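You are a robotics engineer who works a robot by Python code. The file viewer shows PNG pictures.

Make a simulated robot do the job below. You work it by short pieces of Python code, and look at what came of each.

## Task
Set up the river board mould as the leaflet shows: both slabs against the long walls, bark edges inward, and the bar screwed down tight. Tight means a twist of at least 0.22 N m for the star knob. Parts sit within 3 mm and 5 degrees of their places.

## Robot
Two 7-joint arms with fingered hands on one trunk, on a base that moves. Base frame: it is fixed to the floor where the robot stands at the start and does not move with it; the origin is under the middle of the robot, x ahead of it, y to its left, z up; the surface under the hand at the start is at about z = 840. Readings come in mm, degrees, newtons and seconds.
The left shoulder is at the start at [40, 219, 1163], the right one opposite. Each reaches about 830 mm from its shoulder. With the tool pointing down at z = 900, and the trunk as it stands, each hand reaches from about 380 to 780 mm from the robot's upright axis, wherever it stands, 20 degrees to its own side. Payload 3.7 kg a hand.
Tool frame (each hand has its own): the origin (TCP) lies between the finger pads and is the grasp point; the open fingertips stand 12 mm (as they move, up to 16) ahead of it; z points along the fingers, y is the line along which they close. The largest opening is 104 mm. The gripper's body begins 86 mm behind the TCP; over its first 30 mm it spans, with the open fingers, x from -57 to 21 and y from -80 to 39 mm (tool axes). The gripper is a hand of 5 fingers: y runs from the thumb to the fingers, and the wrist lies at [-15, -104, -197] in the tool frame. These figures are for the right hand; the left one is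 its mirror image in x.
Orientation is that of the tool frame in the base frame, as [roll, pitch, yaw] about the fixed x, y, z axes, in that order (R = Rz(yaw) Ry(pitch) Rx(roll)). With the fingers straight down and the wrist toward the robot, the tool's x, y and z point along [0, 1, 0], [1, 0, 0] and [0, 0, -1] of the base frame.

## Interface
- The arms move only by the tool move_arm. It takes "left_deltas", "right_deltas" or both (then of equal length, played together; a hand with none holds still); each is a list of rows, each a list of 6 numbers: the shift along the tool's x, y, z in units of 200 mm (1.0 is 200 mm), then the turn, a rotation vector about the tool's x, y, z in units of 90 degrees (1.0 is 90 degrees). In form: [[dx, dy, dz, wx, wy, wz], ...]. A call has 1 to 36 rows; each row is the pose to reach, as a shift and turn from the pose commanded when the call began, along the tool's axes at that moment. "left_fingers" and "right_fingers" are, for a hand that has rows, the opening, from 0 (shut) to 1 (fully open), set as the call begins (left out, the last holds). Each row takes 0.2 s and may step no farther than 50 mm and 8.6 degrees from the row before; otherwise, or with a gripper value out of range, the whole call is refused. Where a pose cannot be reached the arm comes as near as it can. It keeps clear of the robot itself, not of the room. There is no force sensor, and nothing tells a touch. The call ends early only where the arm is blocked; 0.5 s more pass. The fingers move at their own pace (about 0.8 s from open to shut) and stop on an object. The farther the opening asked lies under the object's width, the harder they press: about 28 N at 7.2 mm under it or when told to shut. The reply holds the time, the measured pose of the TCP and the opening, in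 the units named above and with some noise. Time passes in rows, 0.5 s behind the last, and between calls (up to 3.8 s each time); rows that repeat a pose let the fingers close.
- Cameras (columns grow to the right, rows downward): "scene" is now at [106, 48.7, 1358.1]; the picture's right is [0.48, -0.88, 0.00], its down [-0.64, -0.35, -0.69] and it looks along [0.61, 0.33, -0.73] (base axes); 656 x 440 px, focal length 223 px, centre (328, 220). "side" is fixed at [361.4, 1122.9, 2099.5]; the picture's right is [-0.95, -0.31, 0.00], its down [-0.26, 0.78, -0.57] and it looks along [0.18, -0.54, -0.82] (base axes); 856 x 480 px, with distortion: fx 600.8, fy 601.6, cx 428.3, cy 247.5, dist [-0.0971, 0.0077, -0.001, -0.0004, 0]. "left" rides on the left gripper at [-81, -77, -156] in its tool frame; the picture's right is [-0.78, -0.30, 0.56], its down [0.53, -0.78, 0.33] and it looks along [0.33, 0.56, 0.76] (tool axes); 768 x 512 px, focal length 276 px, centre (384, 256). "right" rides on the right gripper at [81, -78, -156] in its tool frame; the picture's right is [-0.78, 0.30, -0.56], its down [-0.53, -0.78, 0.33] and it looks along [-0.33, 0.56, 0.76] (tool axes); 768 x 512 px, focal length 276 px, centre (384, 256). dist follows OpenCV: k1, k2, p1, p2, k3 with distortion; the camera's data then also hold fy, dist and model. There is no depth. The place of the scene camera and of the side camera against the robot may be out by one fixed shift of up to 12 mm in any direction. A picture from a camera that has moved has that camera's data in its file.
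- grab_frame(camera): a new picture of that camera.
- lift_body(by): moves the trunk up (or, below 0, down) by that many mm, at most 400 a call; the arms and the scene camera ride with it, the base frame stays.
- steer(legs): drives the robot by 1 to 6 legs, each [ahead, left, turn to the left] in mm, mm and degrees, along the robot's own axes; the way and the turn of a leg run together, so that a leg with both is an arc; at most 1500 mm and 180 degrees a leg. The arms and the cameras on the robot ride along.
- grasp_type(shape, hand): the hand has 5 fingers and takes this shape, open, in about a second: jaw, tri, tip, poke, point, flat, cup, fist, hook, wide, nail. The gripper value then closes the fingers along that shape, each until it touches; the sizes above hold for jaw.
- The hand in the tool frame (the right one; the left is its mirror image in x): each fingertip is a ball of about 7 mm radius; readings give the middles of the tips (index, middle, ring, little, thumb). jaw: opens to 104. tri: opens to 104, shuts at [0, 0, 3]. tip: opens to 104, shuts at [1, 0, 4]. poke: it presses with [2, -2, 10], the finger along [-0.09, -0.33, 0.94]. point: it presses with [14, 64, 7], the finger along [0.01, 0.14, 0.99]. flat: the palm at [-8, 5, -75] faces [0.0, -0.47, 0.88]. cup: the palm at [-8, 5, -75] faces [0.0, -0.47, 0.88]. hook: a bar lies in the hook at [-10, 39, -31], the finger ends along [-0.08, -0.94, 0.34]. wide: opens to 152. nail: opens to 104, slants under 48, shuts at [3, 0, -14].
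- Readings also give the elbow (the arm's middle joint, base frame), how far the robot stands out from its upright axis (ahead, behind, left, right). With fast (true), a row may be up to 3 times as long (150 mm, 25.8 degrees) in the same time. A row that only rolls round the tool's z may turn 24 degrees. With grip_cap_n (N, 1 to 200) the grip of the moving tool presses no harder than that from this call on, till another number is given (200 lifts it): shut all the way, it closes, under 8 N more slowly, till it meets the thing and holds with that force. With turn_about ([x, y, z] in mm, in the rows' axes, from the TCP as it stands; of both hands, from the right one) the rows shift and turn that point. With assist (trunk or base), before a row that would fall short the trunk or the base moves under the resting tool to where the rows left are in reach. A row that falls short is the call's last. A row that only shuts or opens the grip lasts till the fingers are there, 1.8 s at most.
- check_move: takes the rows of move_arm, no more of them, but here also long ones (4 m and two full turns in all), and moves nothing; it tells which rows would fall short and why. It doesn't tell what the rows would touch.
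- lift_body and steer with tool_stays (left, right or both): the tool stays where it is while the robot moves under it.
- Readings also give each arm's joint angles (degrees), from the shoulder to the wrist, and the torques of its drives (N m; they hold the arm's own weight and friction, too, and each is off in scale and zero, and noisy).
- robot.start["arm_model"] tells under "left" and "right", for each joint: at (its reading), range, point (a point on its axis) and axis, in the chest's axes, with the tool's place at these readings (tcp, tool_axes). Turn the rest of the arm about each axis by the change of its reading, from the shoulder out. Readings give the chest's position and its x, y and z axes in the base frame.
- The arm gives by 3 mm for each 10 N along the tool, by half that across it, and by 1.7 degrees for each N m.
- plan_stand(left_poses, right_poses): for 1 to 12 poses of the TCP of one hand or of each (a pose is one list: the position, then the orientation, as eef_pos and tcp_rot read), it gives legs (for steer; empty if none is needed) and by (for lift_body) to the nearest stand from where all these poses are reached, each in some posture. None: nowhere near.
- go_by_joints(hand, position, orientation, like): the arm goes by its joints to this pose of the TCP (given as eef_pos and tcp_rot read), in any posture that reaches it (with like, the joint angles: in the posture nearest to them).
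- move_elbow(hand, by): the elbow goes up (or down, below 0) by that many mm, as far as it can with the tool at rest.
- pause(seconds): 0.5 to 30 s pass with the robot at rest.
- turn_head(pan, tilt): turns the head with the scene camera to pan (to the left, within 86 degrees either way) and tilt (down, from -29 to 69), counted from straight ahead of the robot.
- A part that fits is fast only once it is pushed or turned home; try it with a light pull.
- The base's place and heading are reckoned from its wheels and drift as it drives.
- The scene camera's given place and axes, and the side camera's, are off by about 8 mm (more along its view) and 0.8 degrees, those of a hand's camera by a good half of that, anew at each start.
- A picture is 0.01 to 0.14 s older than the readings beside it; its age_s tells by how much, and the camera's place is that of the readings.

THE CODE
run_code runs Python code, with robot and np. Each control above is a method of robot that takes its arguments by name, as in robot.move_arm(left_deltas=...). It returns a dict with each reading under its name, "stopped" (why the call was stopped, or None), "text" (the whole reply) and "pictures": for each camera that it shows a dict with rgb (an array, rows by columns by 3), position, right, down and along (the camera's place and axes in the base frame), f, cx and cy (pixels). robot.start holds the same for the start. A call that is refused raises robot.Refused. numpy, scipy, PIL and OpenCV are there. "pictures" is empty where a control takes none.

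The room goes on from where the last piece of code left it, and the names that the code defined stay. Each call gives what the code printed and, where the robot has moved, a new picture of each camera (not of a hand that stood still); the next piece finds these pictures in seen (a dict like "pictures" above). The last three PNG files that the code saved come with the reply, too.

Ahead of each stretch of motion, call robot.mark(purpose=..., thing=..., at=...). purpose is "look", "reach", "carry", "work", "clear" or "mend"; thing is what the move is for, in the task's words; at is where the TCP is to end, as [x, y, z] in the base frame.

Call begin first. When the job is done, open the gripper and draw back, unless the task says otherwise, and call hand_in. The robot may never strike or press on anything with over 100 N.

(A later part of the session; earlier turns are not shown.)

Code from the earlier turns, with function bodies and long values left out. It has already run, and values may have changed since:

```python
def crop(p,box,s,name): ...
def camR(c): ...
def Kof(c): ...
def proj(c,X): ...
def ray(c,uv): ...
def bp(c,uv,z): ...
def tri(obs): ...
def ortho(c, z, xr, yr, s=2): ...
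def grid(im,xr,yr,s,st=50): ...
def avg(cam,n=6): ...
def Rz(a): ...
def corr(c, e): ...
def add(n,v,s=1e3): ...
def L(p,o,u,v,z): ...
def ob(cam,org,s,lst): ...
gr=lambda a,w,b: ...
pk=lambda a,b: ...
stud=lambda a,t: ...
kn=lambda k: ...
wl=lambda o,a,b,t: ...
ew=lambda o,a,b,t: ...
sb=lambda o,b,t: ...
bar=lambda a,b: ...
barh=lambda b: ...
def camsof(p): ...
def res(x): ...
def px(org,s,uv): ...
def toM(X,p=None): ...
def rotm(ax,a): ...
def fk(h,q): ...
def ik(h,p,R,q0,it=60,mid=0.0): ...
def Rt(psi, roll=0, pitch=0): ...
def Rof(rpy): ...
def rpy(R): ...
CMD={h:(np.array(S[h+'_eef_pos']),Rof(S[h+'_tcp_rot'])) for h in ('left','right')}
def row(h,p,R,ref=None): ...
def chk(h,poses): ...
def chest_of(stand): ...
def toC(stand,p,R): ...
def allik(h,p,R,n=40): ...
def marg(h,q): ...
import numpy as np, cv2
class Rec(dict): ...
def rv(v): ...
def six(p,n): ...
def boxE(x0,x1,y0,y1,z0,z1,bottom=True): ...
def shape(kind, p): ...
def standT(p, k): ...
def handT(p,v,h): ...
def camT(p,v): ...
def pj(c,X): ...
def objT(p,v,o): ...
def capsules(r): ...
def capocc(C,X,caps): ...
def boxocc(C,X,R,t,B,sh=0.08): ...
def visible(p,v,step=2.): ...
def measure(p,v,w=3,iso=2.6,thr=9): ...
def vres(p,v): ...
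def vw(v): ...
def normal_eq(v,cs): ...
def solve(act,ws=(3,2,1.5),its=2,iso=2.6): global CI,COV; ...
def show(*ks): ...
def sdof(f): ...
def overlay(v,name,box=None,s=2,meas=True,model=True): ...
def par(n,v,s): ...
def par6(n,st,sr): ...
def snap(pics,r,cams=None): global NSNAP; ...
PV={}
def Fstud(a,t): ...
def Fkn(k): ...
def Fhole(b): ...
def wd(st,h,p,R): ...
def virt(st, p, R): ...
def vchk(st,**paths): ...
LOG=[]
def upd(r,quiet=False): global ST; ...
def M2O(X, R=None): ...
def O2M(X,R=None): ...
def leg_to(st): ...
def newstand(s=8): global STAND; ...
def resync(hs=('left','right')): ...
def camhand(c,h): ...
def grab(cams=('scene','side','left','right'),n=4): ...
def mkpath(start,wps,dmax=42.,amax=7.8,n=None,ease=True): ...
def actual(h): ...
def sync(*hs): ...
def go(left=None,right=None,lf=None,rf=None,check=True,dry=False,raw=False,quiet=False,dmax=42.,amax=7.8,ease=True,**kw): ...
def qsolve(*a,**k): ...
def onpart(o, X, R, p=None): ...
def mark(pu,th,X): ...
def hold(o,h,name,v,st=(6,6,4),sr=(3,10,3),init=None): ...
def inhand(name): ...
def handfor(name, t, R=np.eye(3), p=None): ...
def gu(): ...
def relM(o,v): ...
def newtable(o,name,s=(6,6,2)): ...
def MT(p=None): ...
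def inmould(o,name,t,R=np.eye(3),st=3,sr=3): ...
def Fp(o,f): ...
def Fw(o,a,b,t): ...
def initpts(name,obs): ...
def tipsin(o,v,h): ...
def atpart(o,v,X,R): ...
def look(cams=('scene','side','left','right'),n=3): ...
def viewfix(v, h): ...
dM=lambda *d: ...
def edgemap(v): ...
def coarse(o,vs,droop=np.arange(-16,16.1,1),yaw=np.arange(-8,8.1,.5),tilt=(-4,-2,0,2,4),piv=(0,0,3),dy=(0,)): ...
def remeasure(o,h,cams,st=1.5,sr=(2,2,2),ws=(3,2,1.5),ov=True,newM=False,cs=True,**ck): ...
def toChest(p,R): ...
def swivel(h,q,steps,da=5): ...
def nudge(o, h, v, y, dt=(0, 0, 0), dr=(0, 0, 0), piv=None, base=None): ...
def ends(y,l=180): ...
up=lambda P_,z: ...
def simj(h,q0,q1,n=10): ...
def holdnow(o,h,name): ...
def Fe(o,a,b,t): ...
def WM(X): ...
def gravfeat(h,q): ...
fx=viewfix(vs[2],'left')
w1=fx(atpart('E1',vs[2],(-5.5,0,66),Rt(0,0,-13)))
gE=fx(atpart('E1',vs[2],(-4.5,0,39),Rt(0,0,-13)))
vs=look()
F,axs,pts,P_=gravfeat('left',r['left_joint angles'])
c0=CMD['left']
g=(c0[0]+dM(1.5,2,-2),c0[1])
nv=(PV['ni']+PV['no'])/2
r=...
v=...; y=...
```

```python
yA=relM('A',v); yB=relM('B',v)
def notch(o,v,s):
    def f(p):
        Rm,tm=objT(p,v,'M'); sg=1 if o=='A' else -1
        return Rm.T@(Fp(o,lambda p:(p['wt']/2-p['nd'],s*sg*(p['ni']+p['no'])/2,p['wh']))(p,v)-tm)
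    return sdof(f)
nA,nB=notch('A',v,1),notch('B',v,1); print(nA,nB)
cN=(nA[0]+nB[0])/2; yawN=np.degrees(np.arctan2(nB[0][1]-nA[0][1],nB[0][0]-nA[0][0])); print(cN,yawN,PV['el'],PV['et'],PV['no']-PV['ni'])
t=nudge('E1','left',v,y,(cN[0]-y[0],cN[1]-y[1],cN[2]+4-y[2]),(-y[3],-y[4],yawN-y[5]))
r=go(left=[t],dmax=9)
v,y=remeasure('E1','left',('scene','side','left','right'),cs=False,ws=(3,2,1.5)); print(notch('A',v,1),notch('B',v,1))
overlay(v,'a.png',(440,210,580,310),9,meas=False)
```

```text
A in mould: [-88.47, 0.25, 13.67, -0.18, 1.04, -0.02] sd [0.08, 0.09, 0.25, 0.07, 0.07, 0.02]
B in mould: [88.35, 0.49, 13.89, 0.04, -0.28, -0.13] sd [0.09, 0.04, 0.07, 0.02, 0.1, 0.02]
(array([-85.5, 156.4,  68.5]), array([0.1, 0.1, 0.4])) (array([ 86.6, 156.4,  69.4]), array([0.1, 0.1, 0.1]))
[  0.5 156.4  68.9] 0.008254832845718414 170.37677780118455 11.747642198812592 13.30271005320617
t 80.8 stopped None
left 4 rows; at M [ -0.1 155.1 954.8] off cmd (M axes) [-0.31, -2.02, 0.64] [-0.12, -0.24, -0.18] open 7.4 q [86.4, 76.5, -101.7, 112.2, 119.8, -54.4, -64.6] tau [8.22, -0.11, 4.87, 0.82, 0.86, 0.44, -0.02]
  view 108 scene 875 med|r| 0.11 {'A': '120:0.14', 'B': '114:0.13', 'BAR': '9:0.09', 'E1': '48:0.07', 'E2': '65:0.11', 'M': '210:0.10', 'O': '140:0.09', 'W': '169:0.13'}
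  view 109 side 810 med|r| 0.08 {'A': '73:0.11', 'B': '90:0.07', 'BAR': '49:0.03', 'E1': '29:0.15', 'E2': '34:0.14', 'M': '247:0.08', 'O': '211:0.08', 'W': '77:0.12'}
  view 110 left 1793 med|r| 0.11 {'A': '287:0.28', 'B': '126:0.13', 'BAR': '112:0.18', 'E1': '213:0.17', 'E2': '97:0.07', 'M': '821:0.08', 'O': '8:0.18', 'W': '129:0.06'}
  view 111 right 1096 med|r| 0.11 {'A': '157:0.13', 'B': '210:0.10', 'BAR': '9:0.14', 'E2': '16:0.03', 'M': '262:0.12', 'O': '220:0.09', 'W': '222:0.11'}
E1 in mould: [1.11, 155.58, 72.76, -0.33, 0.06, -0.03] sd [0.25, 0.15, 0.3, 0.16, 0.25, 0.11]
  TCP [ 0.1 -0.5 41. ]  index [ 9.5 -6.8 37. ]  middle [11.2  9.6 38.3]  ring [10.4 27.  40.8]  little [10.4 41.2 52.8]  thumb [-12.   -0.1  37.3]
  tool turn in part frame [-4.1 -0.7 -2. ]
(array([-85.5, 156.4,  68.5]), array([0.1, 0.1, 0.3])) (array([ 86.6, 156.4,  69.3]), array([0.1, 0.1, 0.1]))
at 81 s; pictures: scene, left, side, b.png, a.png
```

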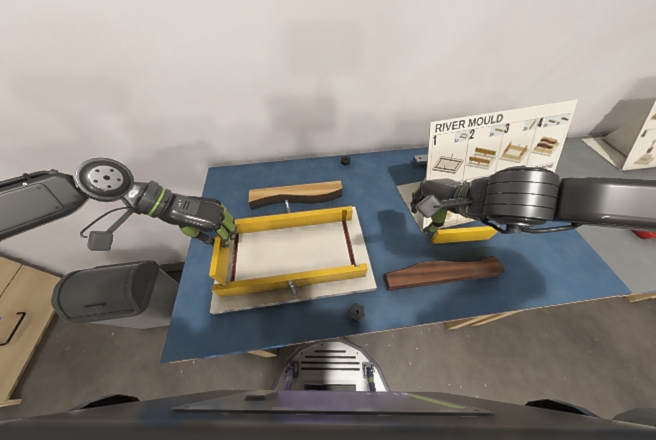

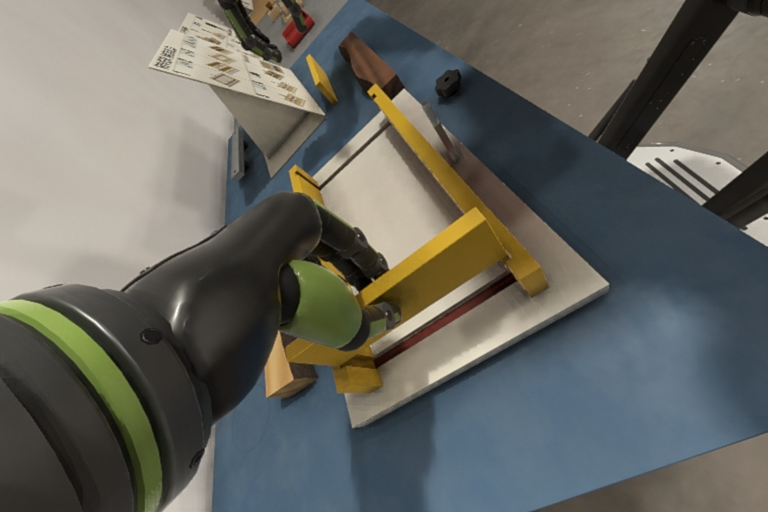

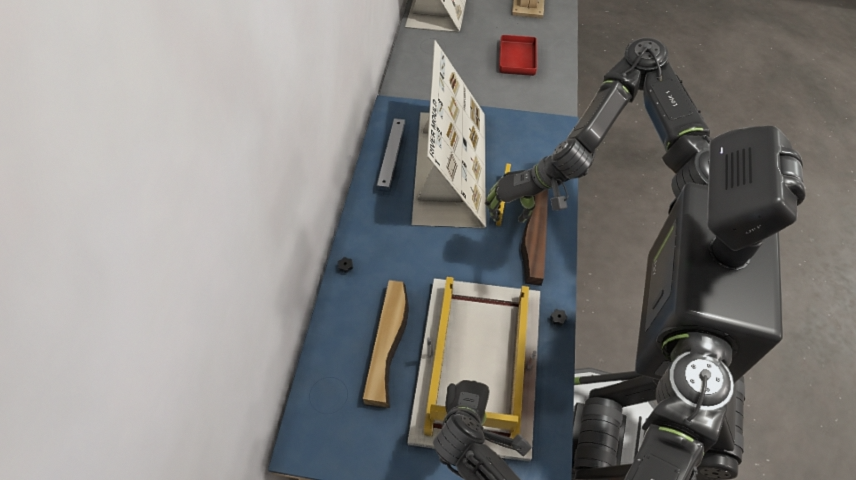

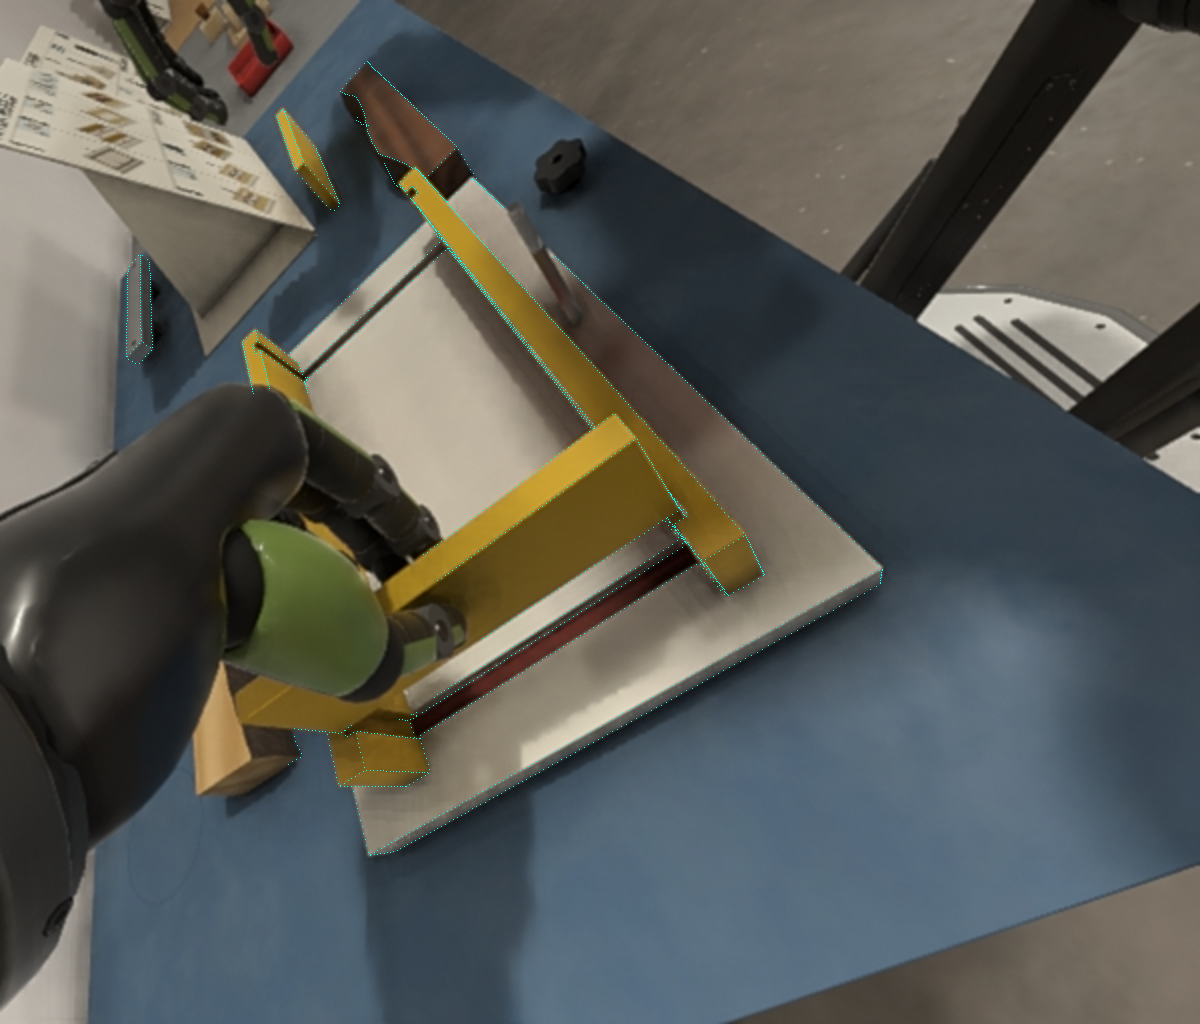

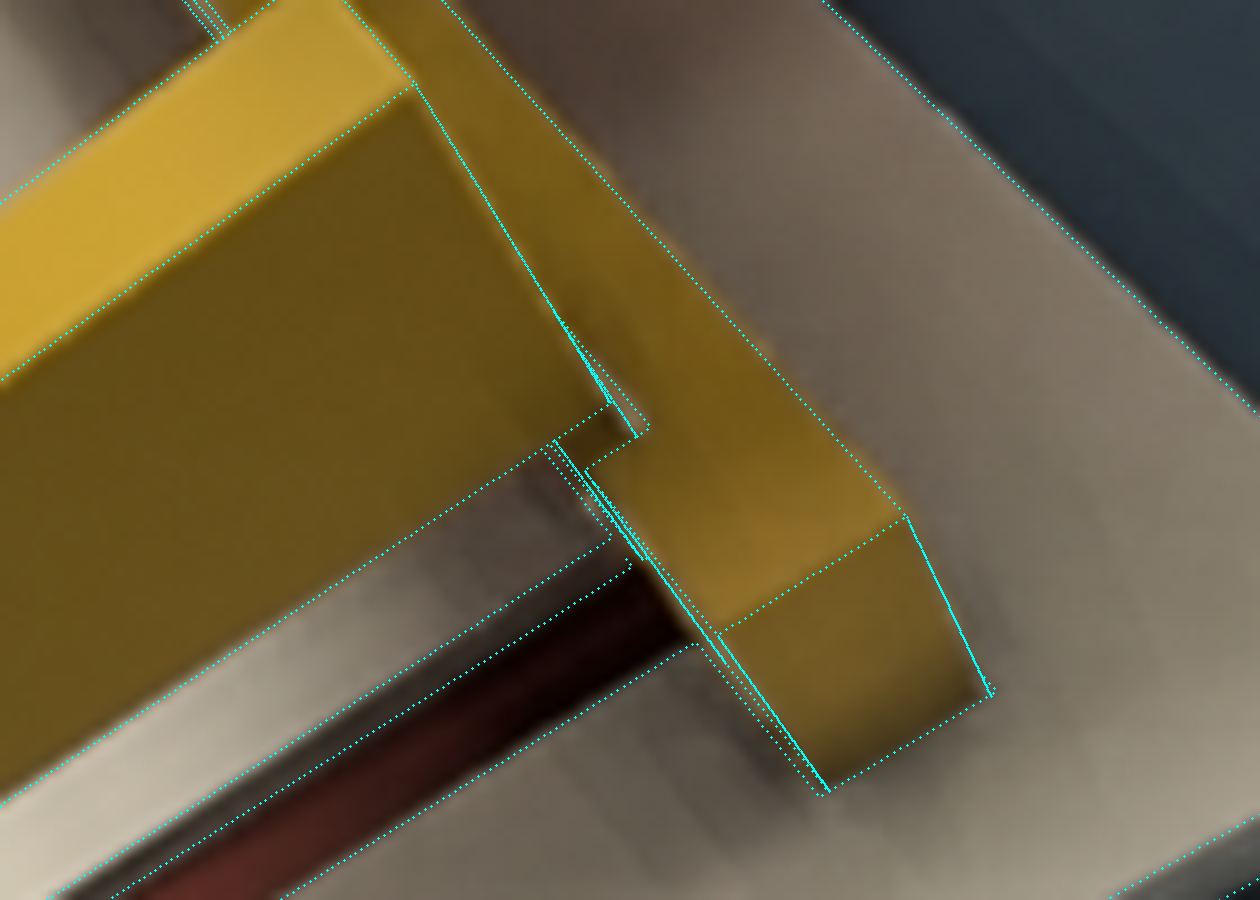

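```python
t=nudge('E1','left',v,y,(0.5-y[0],156.4-y[1],-1),(-y[3],0,-y[5]))
r=go(left=[t,up(t,-2),up(t,-5),up(t,-8)],raw=True)
v,y=remeasure('E1','left',('scene','side','left','right'),droop=np.arange(-3,3.1,1),yaw=np.arange(-2,2.1,1),tilt=np.arange(-2,2.1,1),ws=(3,2,1.5),ov=False)
```

```text
t 82.1 stopped None
left 4 rows; at M [ -1.7 156.2 945.9] off cmd (M axes) [-1.33, -1.56, 0.69] [-0.05, -0.31, -0.2] open 7.7 q [85.3, 76.2, -102.1, 112.0, 118.9, -53.4, -65.0] tau [8.46, 0.66, 4.77, 0.96, 0.74, 0.37, 0.04]
  coarse: droop -2.0 yaw 1.0 tilt -1.0 dy 0
  view 112 scene 847 med|r| 0.11 {'A': '118:0.14', 'B': '110:0.11', 'BAR': '9:0.11', 'E1': '31:0.08', 'E2': '62:0.11', 'M': '208:0.09', 'O': '140:0.09', 'W': '169:0.12'}
  view 113 side 809 med|r| 0.08 {'A': '74:0.10', 'B': '85:0.06', 'BAR': '49:0.03', 'E1': '27:0.17', 'E2': '34:0.11', 'M': '249:0.08', 'O': '211:0.08', 'W': '80:0.13'}
  view 114 left 1781 med|r| 0.14 {'A': '290:0.26', 'B': '139:0.14', 'BAR': '111:0.14', 'E1': '209:0.15', 'E2': '98:0.07', 'M': '807:0.12', 'W': '127:0.09'}
  view 115 right 1096 med|r| 0.11 {'A': '157:0.12', 'B': '209:0.09', 'BAR': '10:0.15', 'E2': '16:0.02', 'M': '262:0.12', 'O': '220:0.09', 'W': '222:0.11'}
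E1 in mould: [-0.05, 156.65, 63.58, 0.27, 0.09, 0.28] sd [0.28, 0.19, 0.33, 0.17, 0.29, 0.16]
  TCP [-0.1 -0.4 41. ]  index [ 9.3 -6.8 37. ]  middle [11.1  9.6 38.4]  ring [10.4 27.1 40.9]  little [10.7 41.5 52.7]  thumb [-12.2   0.1  37.3]
  tool turn in part frame [-4.4 -0.6 -2.1]
at 82 s; pictures: scene, left, side
```

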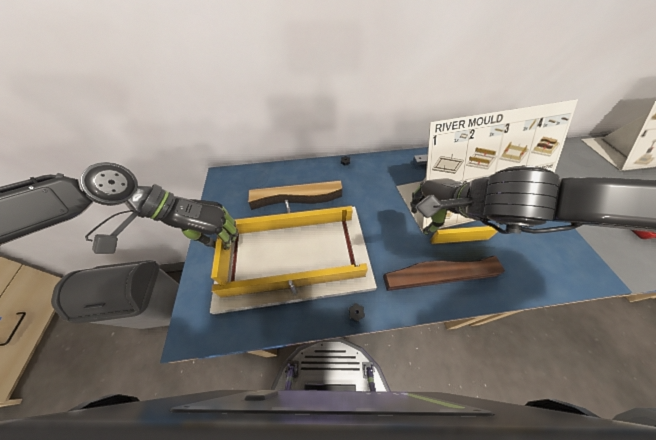

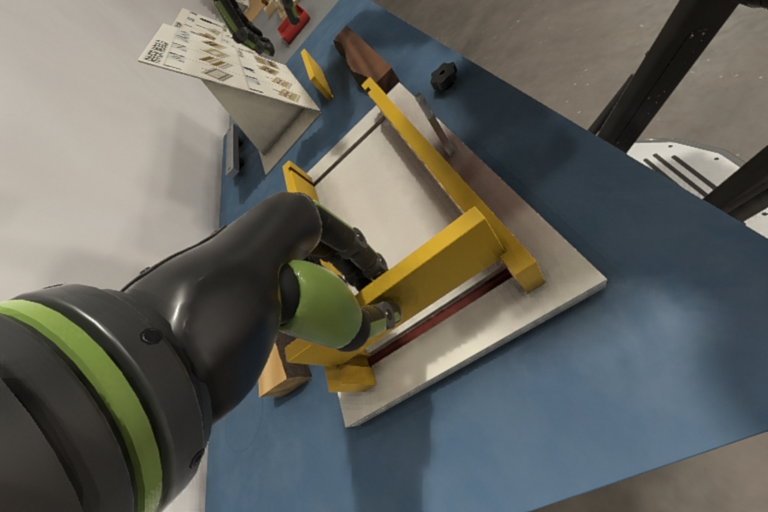

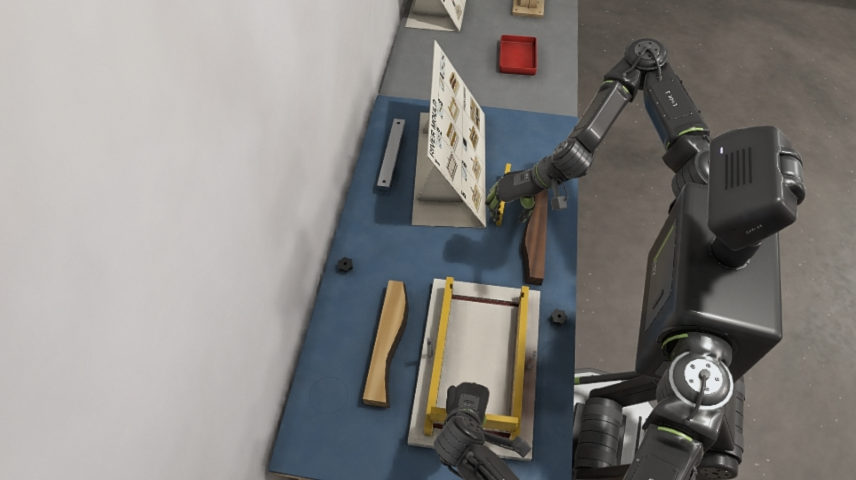

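```python
t=nudge('E1','left',v,y,(0.3-y[0],155.9-y[1],13.0-y[2]),(-y[3],0,-y[5]))
r=go(left=[up(t,38),up(t,24),up(t,13),up(t,8),up(t,3),up(t,-1)],raw=True)
v,y=remeasure('E1','left',('scene','side','left','right'),droop=np.arange(-3,3.1,1),yaw=np.arange(-2,2.1,1),tilt=np.arange(-2,2.1,1),ws=(4,2,1.5),ov=True)
```

```text
t 83.6 stopped None
left 6 rows; at M [ -0.3 156.6 897.3] off cmd (M axes) [-0.47, -0.55, 3.75] [0.32, -0.25, 0.03] open 8.5 q [80.7, 73.2, -106.3, 108.2, 119.2, -46.7, -70.7] tau [7.83, 1.18, 4.28, 0.64, 0.54, 0.25, -0.01]
  coarse: droop -2.0 yaw 1.0 tilt 2.0 dy 0
  view 116 scene 842 med|r| 0.11 {'A': '116:0.12', 'B': '108:0.12', 'BAR': '9:0.08', 'E1': '34:0.11', 'E2': '61:0.12', 'M': '205:0.09', 'O': '140:0.09', 'W': '169:0.14'}
  view 117 side 823 med|r| 0.08 {'A': '82:0.13', 'B': '89:0.06', 'BAR': '49:0.03', 'E1': '24:0.10', 'E2': '34:0.13', 'M': '254:0.08', 'O': '211:0.08', 'W': '80:0.13'}
  view 118 left 1675 med|r| 0.14 {'A': '325:0.22', 'B': '201:0.11', 'BAR': '111:0.16', 'E1': '115:0.12', 'E2': '104:0.09', 'M': '705:0.14', 'O': '17:0.06', 'W': '97:0.09'}
  view 119 right 1096 med|r| 0.10 {'A': '157:0.11', 'B': '209:0.10', 'BAR': '9:0.11', 'E2': '16:0.03', 'M': '262:0.12', 'O': '220:0.09', 'W': '223:0.10'}
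E1 in mould: [-1.22, 157.93, 13.74, 1.99, 0.38, 0.05] sd [0.48, 0.44, 0.45, 0.48, 0.53, 0.34]
  TCP [ 0.2  0.8 40.9]  index [ 9.7 -5.5 37.2]  middle [11.4 10.9 38.6]  ring [10.6 28.3 41.2]  little [10.5 42.7 53. ]  thumb [-11.8   1.3  36.8]
  tool turn in part frame [-4.3 -0.2 -3.8]
at 84 s; pictures: scene, left, side, b.png
```

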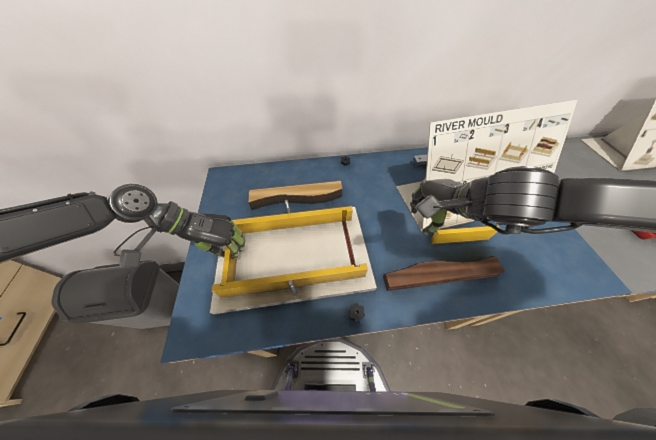

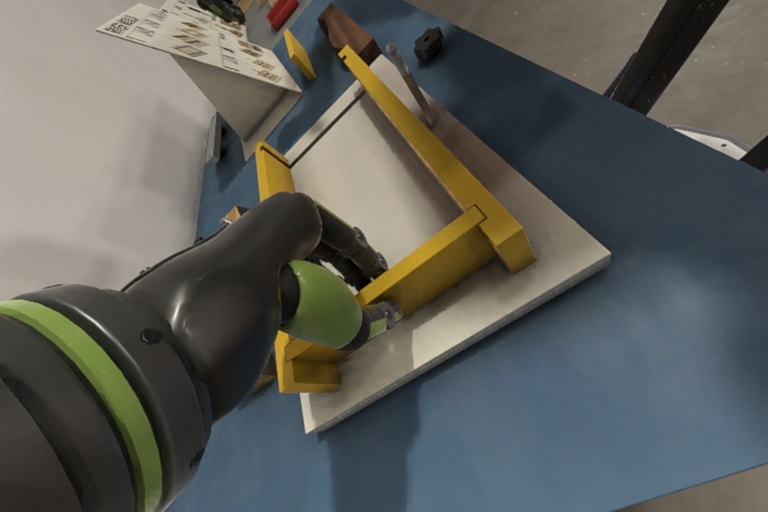

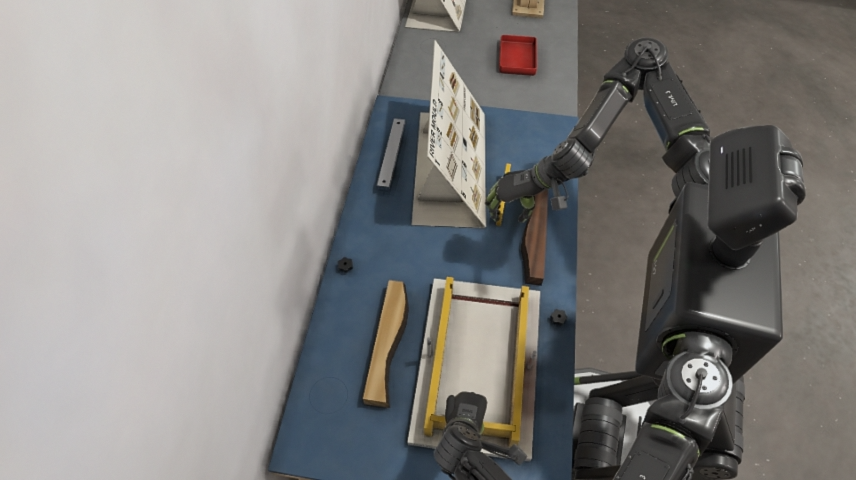

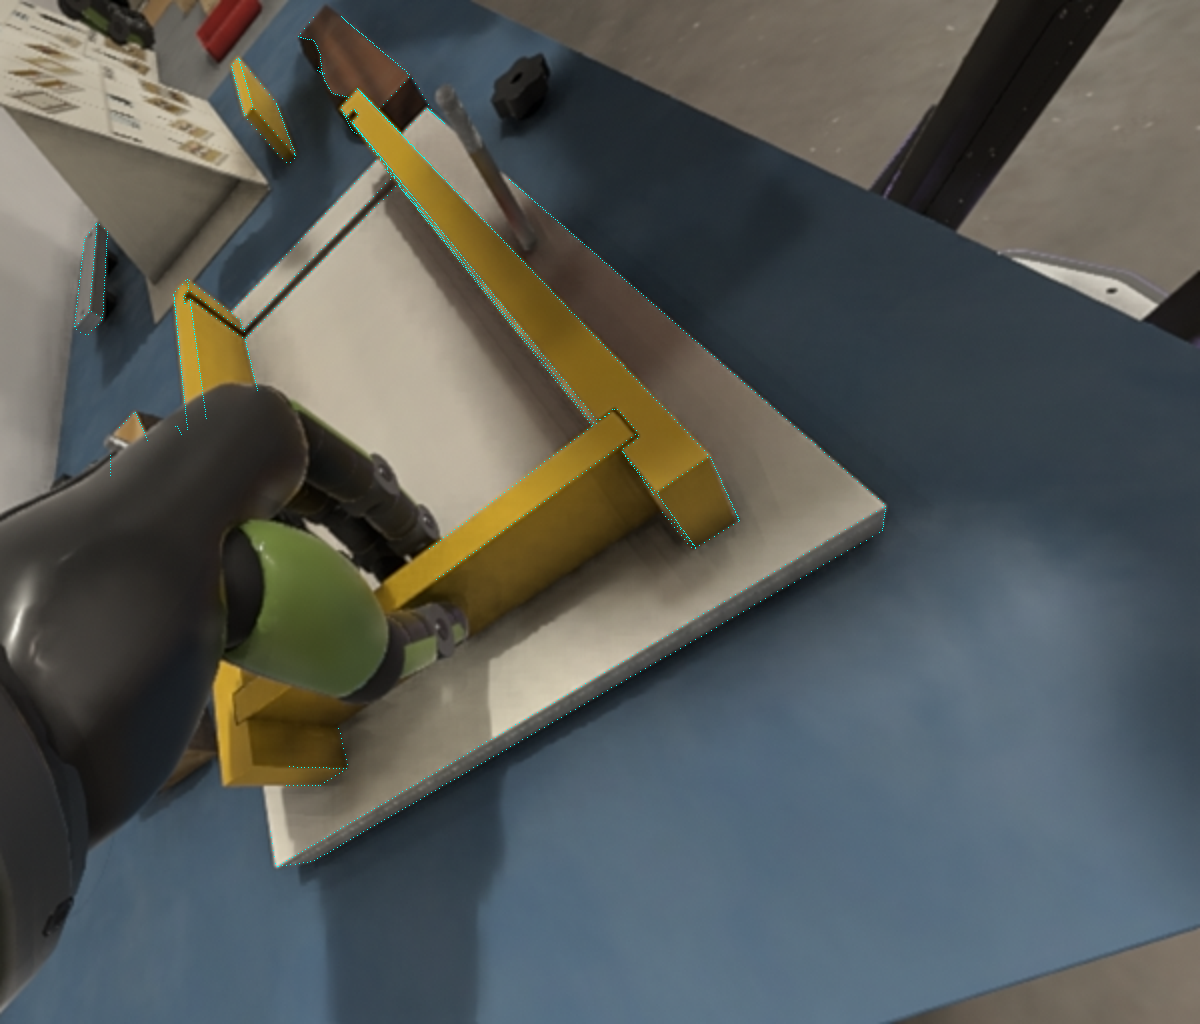

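```python
cur=up(CMD['left'],3)
mark('clear','end wall',M2O((25,185,985)))
r=go(left=[cur,cur],raw=True,lf=0.33)
inmould('E1','E1f',(0.3,156.2,13.7),Rz(-90),st=(.6,1,1),sr=(.6,.8,.4))
gE=onpart('E2',(0,0,39),Rt(0)); preE=onpart('E2',(0,0,82),Rt(0))
mark('reach','end wall',gE[0])
sync('right')
r=go(left=[up(cur,45),M2O((25,185,985),Rt(-85))],right=[M2O((-24,-420,975),Rt(-2)),preE],rf=0.3)
vs=look(); solve(vs,ws=(4,2,1.5)); relM('E1',vs[2]); relM('A',vs[2]); tipsin('E2',vs[3],'right')
overlay(vs[3],'b.png',(0,0,600,512),2,meas=False)
```

```text
t 84.5 stopped None
left 2 rows; at M [ -2.5 157.  898.5] off cmd (M axes) [-2.59, -0.09, 1.95] [0.23, -0.3, 0.14] open 28.1 q [80.9, 73.4, -106.1, 108.4, 119.1, -47.0, -70.4] tau [8.83, 1.24, 4.55, 1.09, 0.67, 0.31, 0.03]
t 87.0 stopped None
left 7 rows; at M [ 22.  183.6 986.5] off cmd (M axes) [-2.98, -1.35, 1.49] [0.12, 0.11, -0.1] open 34.5 q [89.9, 79.7, -98.8, 111.0, 116.9, -57.4, -55.9] tau [7.83, -0.62, 4.8, 0.33, 0.58, 0.49, 0.0]
right 7 rows; at M [ -18.7 -480.4  922.9] off cmd (M axes) [1.02, -0.71, -0.98] [0.1, -0.14, 0.16] open 29.6 q [97.6, 82.8, -120.3, 114.4, -126.0, 38.2, -135.3] tau [9.16, -3.08, 7.05, 1.16, -0.52, -0.2, 0.07]
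  view 120 scene 899 med|r| 0.11 {'A': '116:0.13', 'B': '119:0.12', 'BAR': '9:0.11', 'E1': '52:0.11', 'E2': '67:0.12', 'M': '234:0.09', 'O': '140:0.10', 'W': '162:0.14'}
  view 121 side 896 med|r| 0.08 {'A': '75:0.12', 'B': '83:0.06', 'BAR': '49:0.04', 'E1': '14:0.13', 'E2': '103:0.10', 'M': '242:0.08', 'O': '211:0.08', 'W': '119:0.13'}
  view 122 left 1504 med|r| 0.12 {'A': '210:0.29', 'B': '157:0.07', 'BAR': '114:0.10', 'E1': '141:0.17', 'E2': '89:0.07', 'M': '697:0.12', 'O': '17:0.08', 'W': '79:0.06'}
  view 123 right 512 med|r| 0.19 {'E2': '217:0.12', 'M': '68:0.53', 'W': '227:0.25'}
E1 in mould: [0.3, 156.36, 13.92, 0.11, 0.11, 0.08] sd [1.0, 0.47, 0.37, 0.49, 0.35, 0.16]
A in mould: [-88.53, 0.28, 13.84, -0.12, 1.03, 0.0] sd [0.06, 0.06, 0.13, 0.04, 0.05, 0.02]
  TCP [ 1.1 -1.  80.9]  index [24.2  4.5 77.3]  middle [ 25.2 -12.   76.7]  ring [ 24.4 -28.2  80.2]  little [ 27.1 -43.2  92.6]  thumb [-22.   -1.   78.3]
  tool turn in part frame [ 0.2  0.2 -0.1]
at 87 s; pictures: scene, right, left, side, b.png
```

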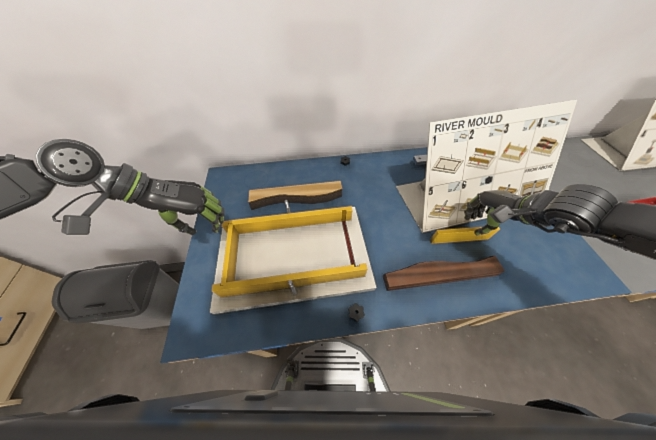

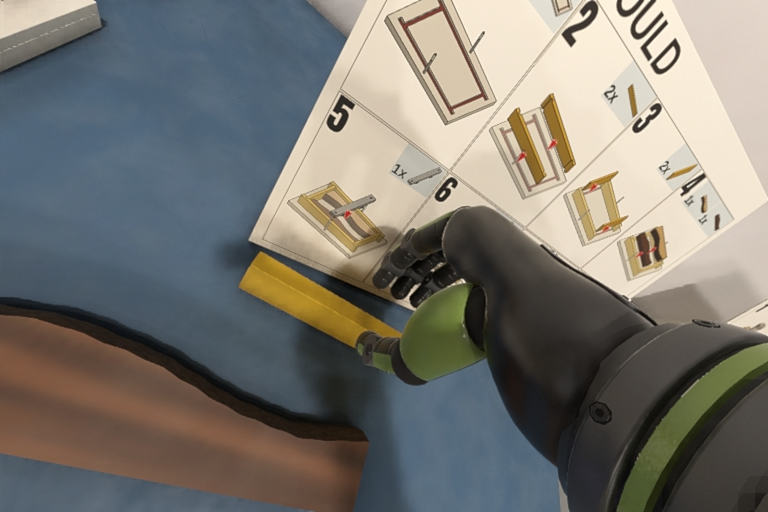

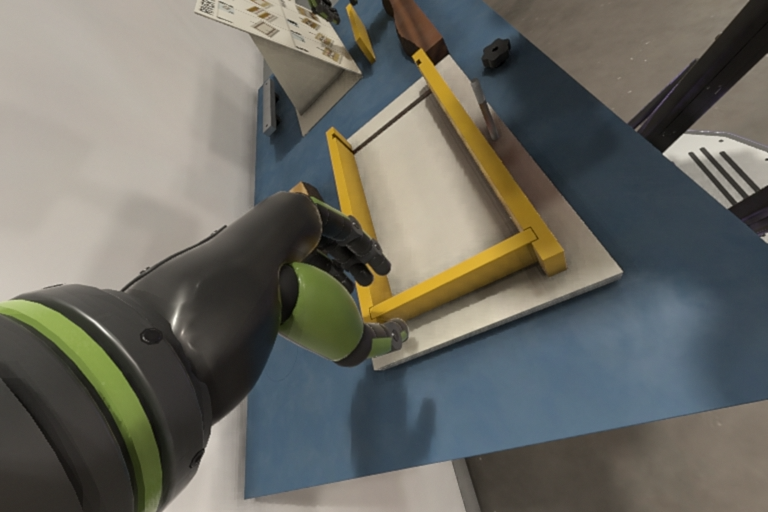

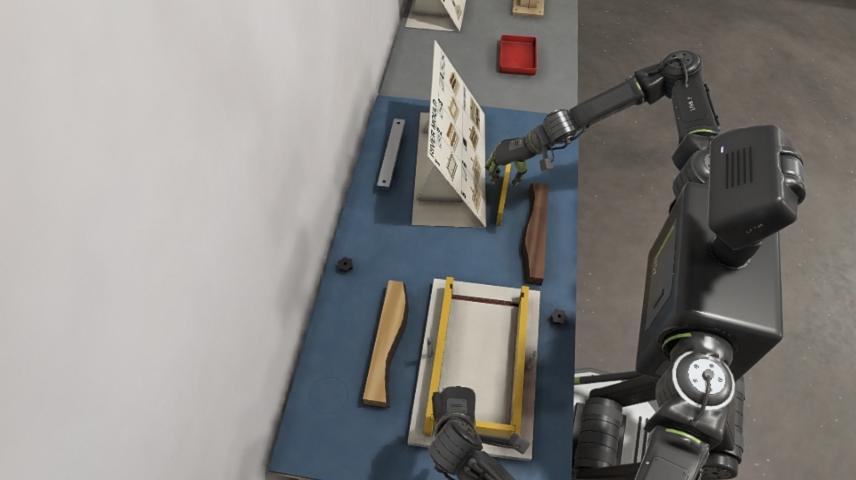

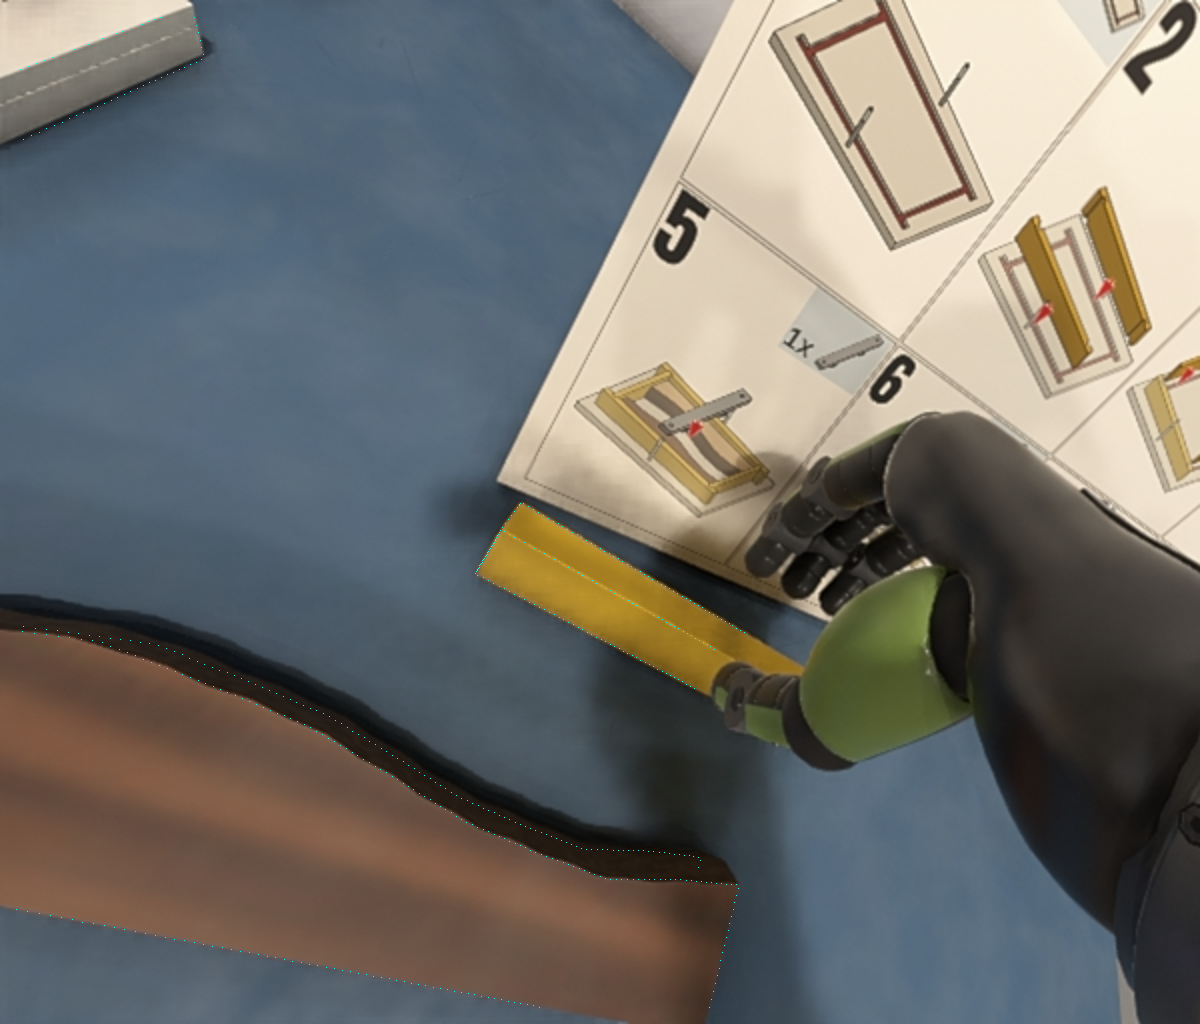

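```python
crop(vs[3]['c'],(550,140,750,300),6,'a.png'); crop(vs[3]['c'],(280,140,460,270),6,'c.png')
sync('right'); gE=viewfix(vs[3],'right')(onpart('E2',(0,0,39),Rt(0)))
car=[up(gE,30),M2O((-35,-420,965),Rt(-6)),M2O((-25,-290,985),Rt(-40)),M2O((-3,-180,982),Rt(-80)),M2O((0,-155.5,968),Rt(-86))]
t_=chk('right',[gE]+car+[M2O((0,-155.5,890),Rt(-86))]); print(t_); assert 'every' in t_
r=go(right=[gE],dmax=25)
r=go(right=[gE,gE],raw=True,rf=0.047); print(r['right_fingertips'])
holdnow('E2','right','gF0')
mark('carry','end wall',M2O((0,-155.5,PV['zt']+13.6+39)))
r=go(right=car,dmax=40); print(r['right_fingertips'])
v,y=remeasure('E2','right',('scene','side','left','right'),droop=np.arange(-6,6.1,1.5),yaw=np.arange(-1,8.1,1),tilt=np.arange(-4,4.1,2),dy=(-1.5,0,1.5),ws=(4,3,2,1.5),st=2,sr=3)
print(notch('A',v,-1),notch('B',v,-1))
```

```text
every row is in reach
t 88.2 stopped None
right 4 rows; at M [ -20.9 -480.4  882.5] off cmd (M axes) [-1.13, -0.98, 1.53] [0.11, -0.09, 0.22] open 29.6 q [91.0, 79.8, -121.4, 111.3, -135.1, 32.5, -127.1] tau [9.5, -2.08, 6.92, 0.69, -0.51, -0.32, 0.1]
t 89.7 stopped None
right 2 rows; at M [ -20.5 -480.5  882.9] off cmd (M axes) [-0.77, -1.03, 1.92] [0.16, -0.14, 0.19] open 6.7 q [91.0, 79.8, -121.4, 111.3, -135.0, 32.5, -127.1] tau [9.83, -1.46, 6.56, 0.86, -0.52, -0.22, 0.09]
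[[5.7, 10.5, 4.8], [-11.8, 11.0, 3.1], [-27.5, 7.9, -0.6], [-43.4, 8.2, -11.6], [1.4, -10.6, 2.6]]
t 93.8 stopped None
right 15 rows; at M [   2.5 -157.3  970.4] off cmd (M axes) [2.53, -1.8, 2.39] [-0.09, -0.03, 0.27] open 7.6 q [100.1, 4.7, -112.4, 98.4, -90.3, 103.7, -11.8] tau [16.92, -0.26, 5.94, -0.46, -0.35, 1.02, 0.04]
[[5.7, 10.2, 4.5], [-10.7, 10.4, 3.0], [-27.5, 7.9, -0.6], [-43.4, 8.2, -11.6], [0.4, -12.5, 2.7]]
  coarse: droop 0.0 yaw 5.0 tilt 0.0 dy -1.5
  view 124 scene 667 med|r| 0.12 {'A': '113:0.12', 'B': '63:0.09', 'E1': '51:0.09', 'E2': '29:0.10', 'M': '213:0.12', 'O': '37:0.07', 'W': '161:0.23'}
  view 125 side 658 med|r| 0.08 {'A': '77:0.12', 'B': '81:0.08', 'BAR': '49:0.04', 'E1': '16:0.12', 'E2': '13:0.09', 'M': '207:0.09', 'O': '189:0.08', 'W': '26:0.11'}
  view 126 left 1419 med|r| 0.16 {'A': '207:0.28', 'B': '89:0.11', 'BAR': '112:0.11', 'E1': '143:0.18', 'E2': '123:0.19', 'M': '682:0.16', 'O': '17:0.07', 'W': '46:0.13'}
  view 127 right 966 med|r| 0.16 {'A': '102:0.22', 'B': '115:0.13', 'BAR': '29:0.05', 'E2': '177:0.07', 'M': '352:0.30', 'O': '139:0.22', 'W': '52:0.12'}
E2 in mould: [1.62, -156.35, 87.73, 0.2, 0.82, -0.53] sd [0.18, 0.19, 0.27, 0.2, 0.2, 0.17]
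  TCP [ 0.6 -0.4 40.3]  index [10.3  6.2 36. ]  middle [ 11.8 -10.2  37.2]  ring [ 10.7 -27.2  40.6]  little [ 12.3 -43.2  51.4]  thumb [-11.9  -1.   37.6]
  tool turn in part frame [ 4.8  0.8 -0.3]
(array([ -85.7, -155.6,   69.6]), array([0. , 0.1, 0.1])) (array([  85.7, -155.5,   69.2]), array([0.1, 0.1, 0.1]))
at 94 s; pictures: scene, right, side, a.png, c.png, b.png
```

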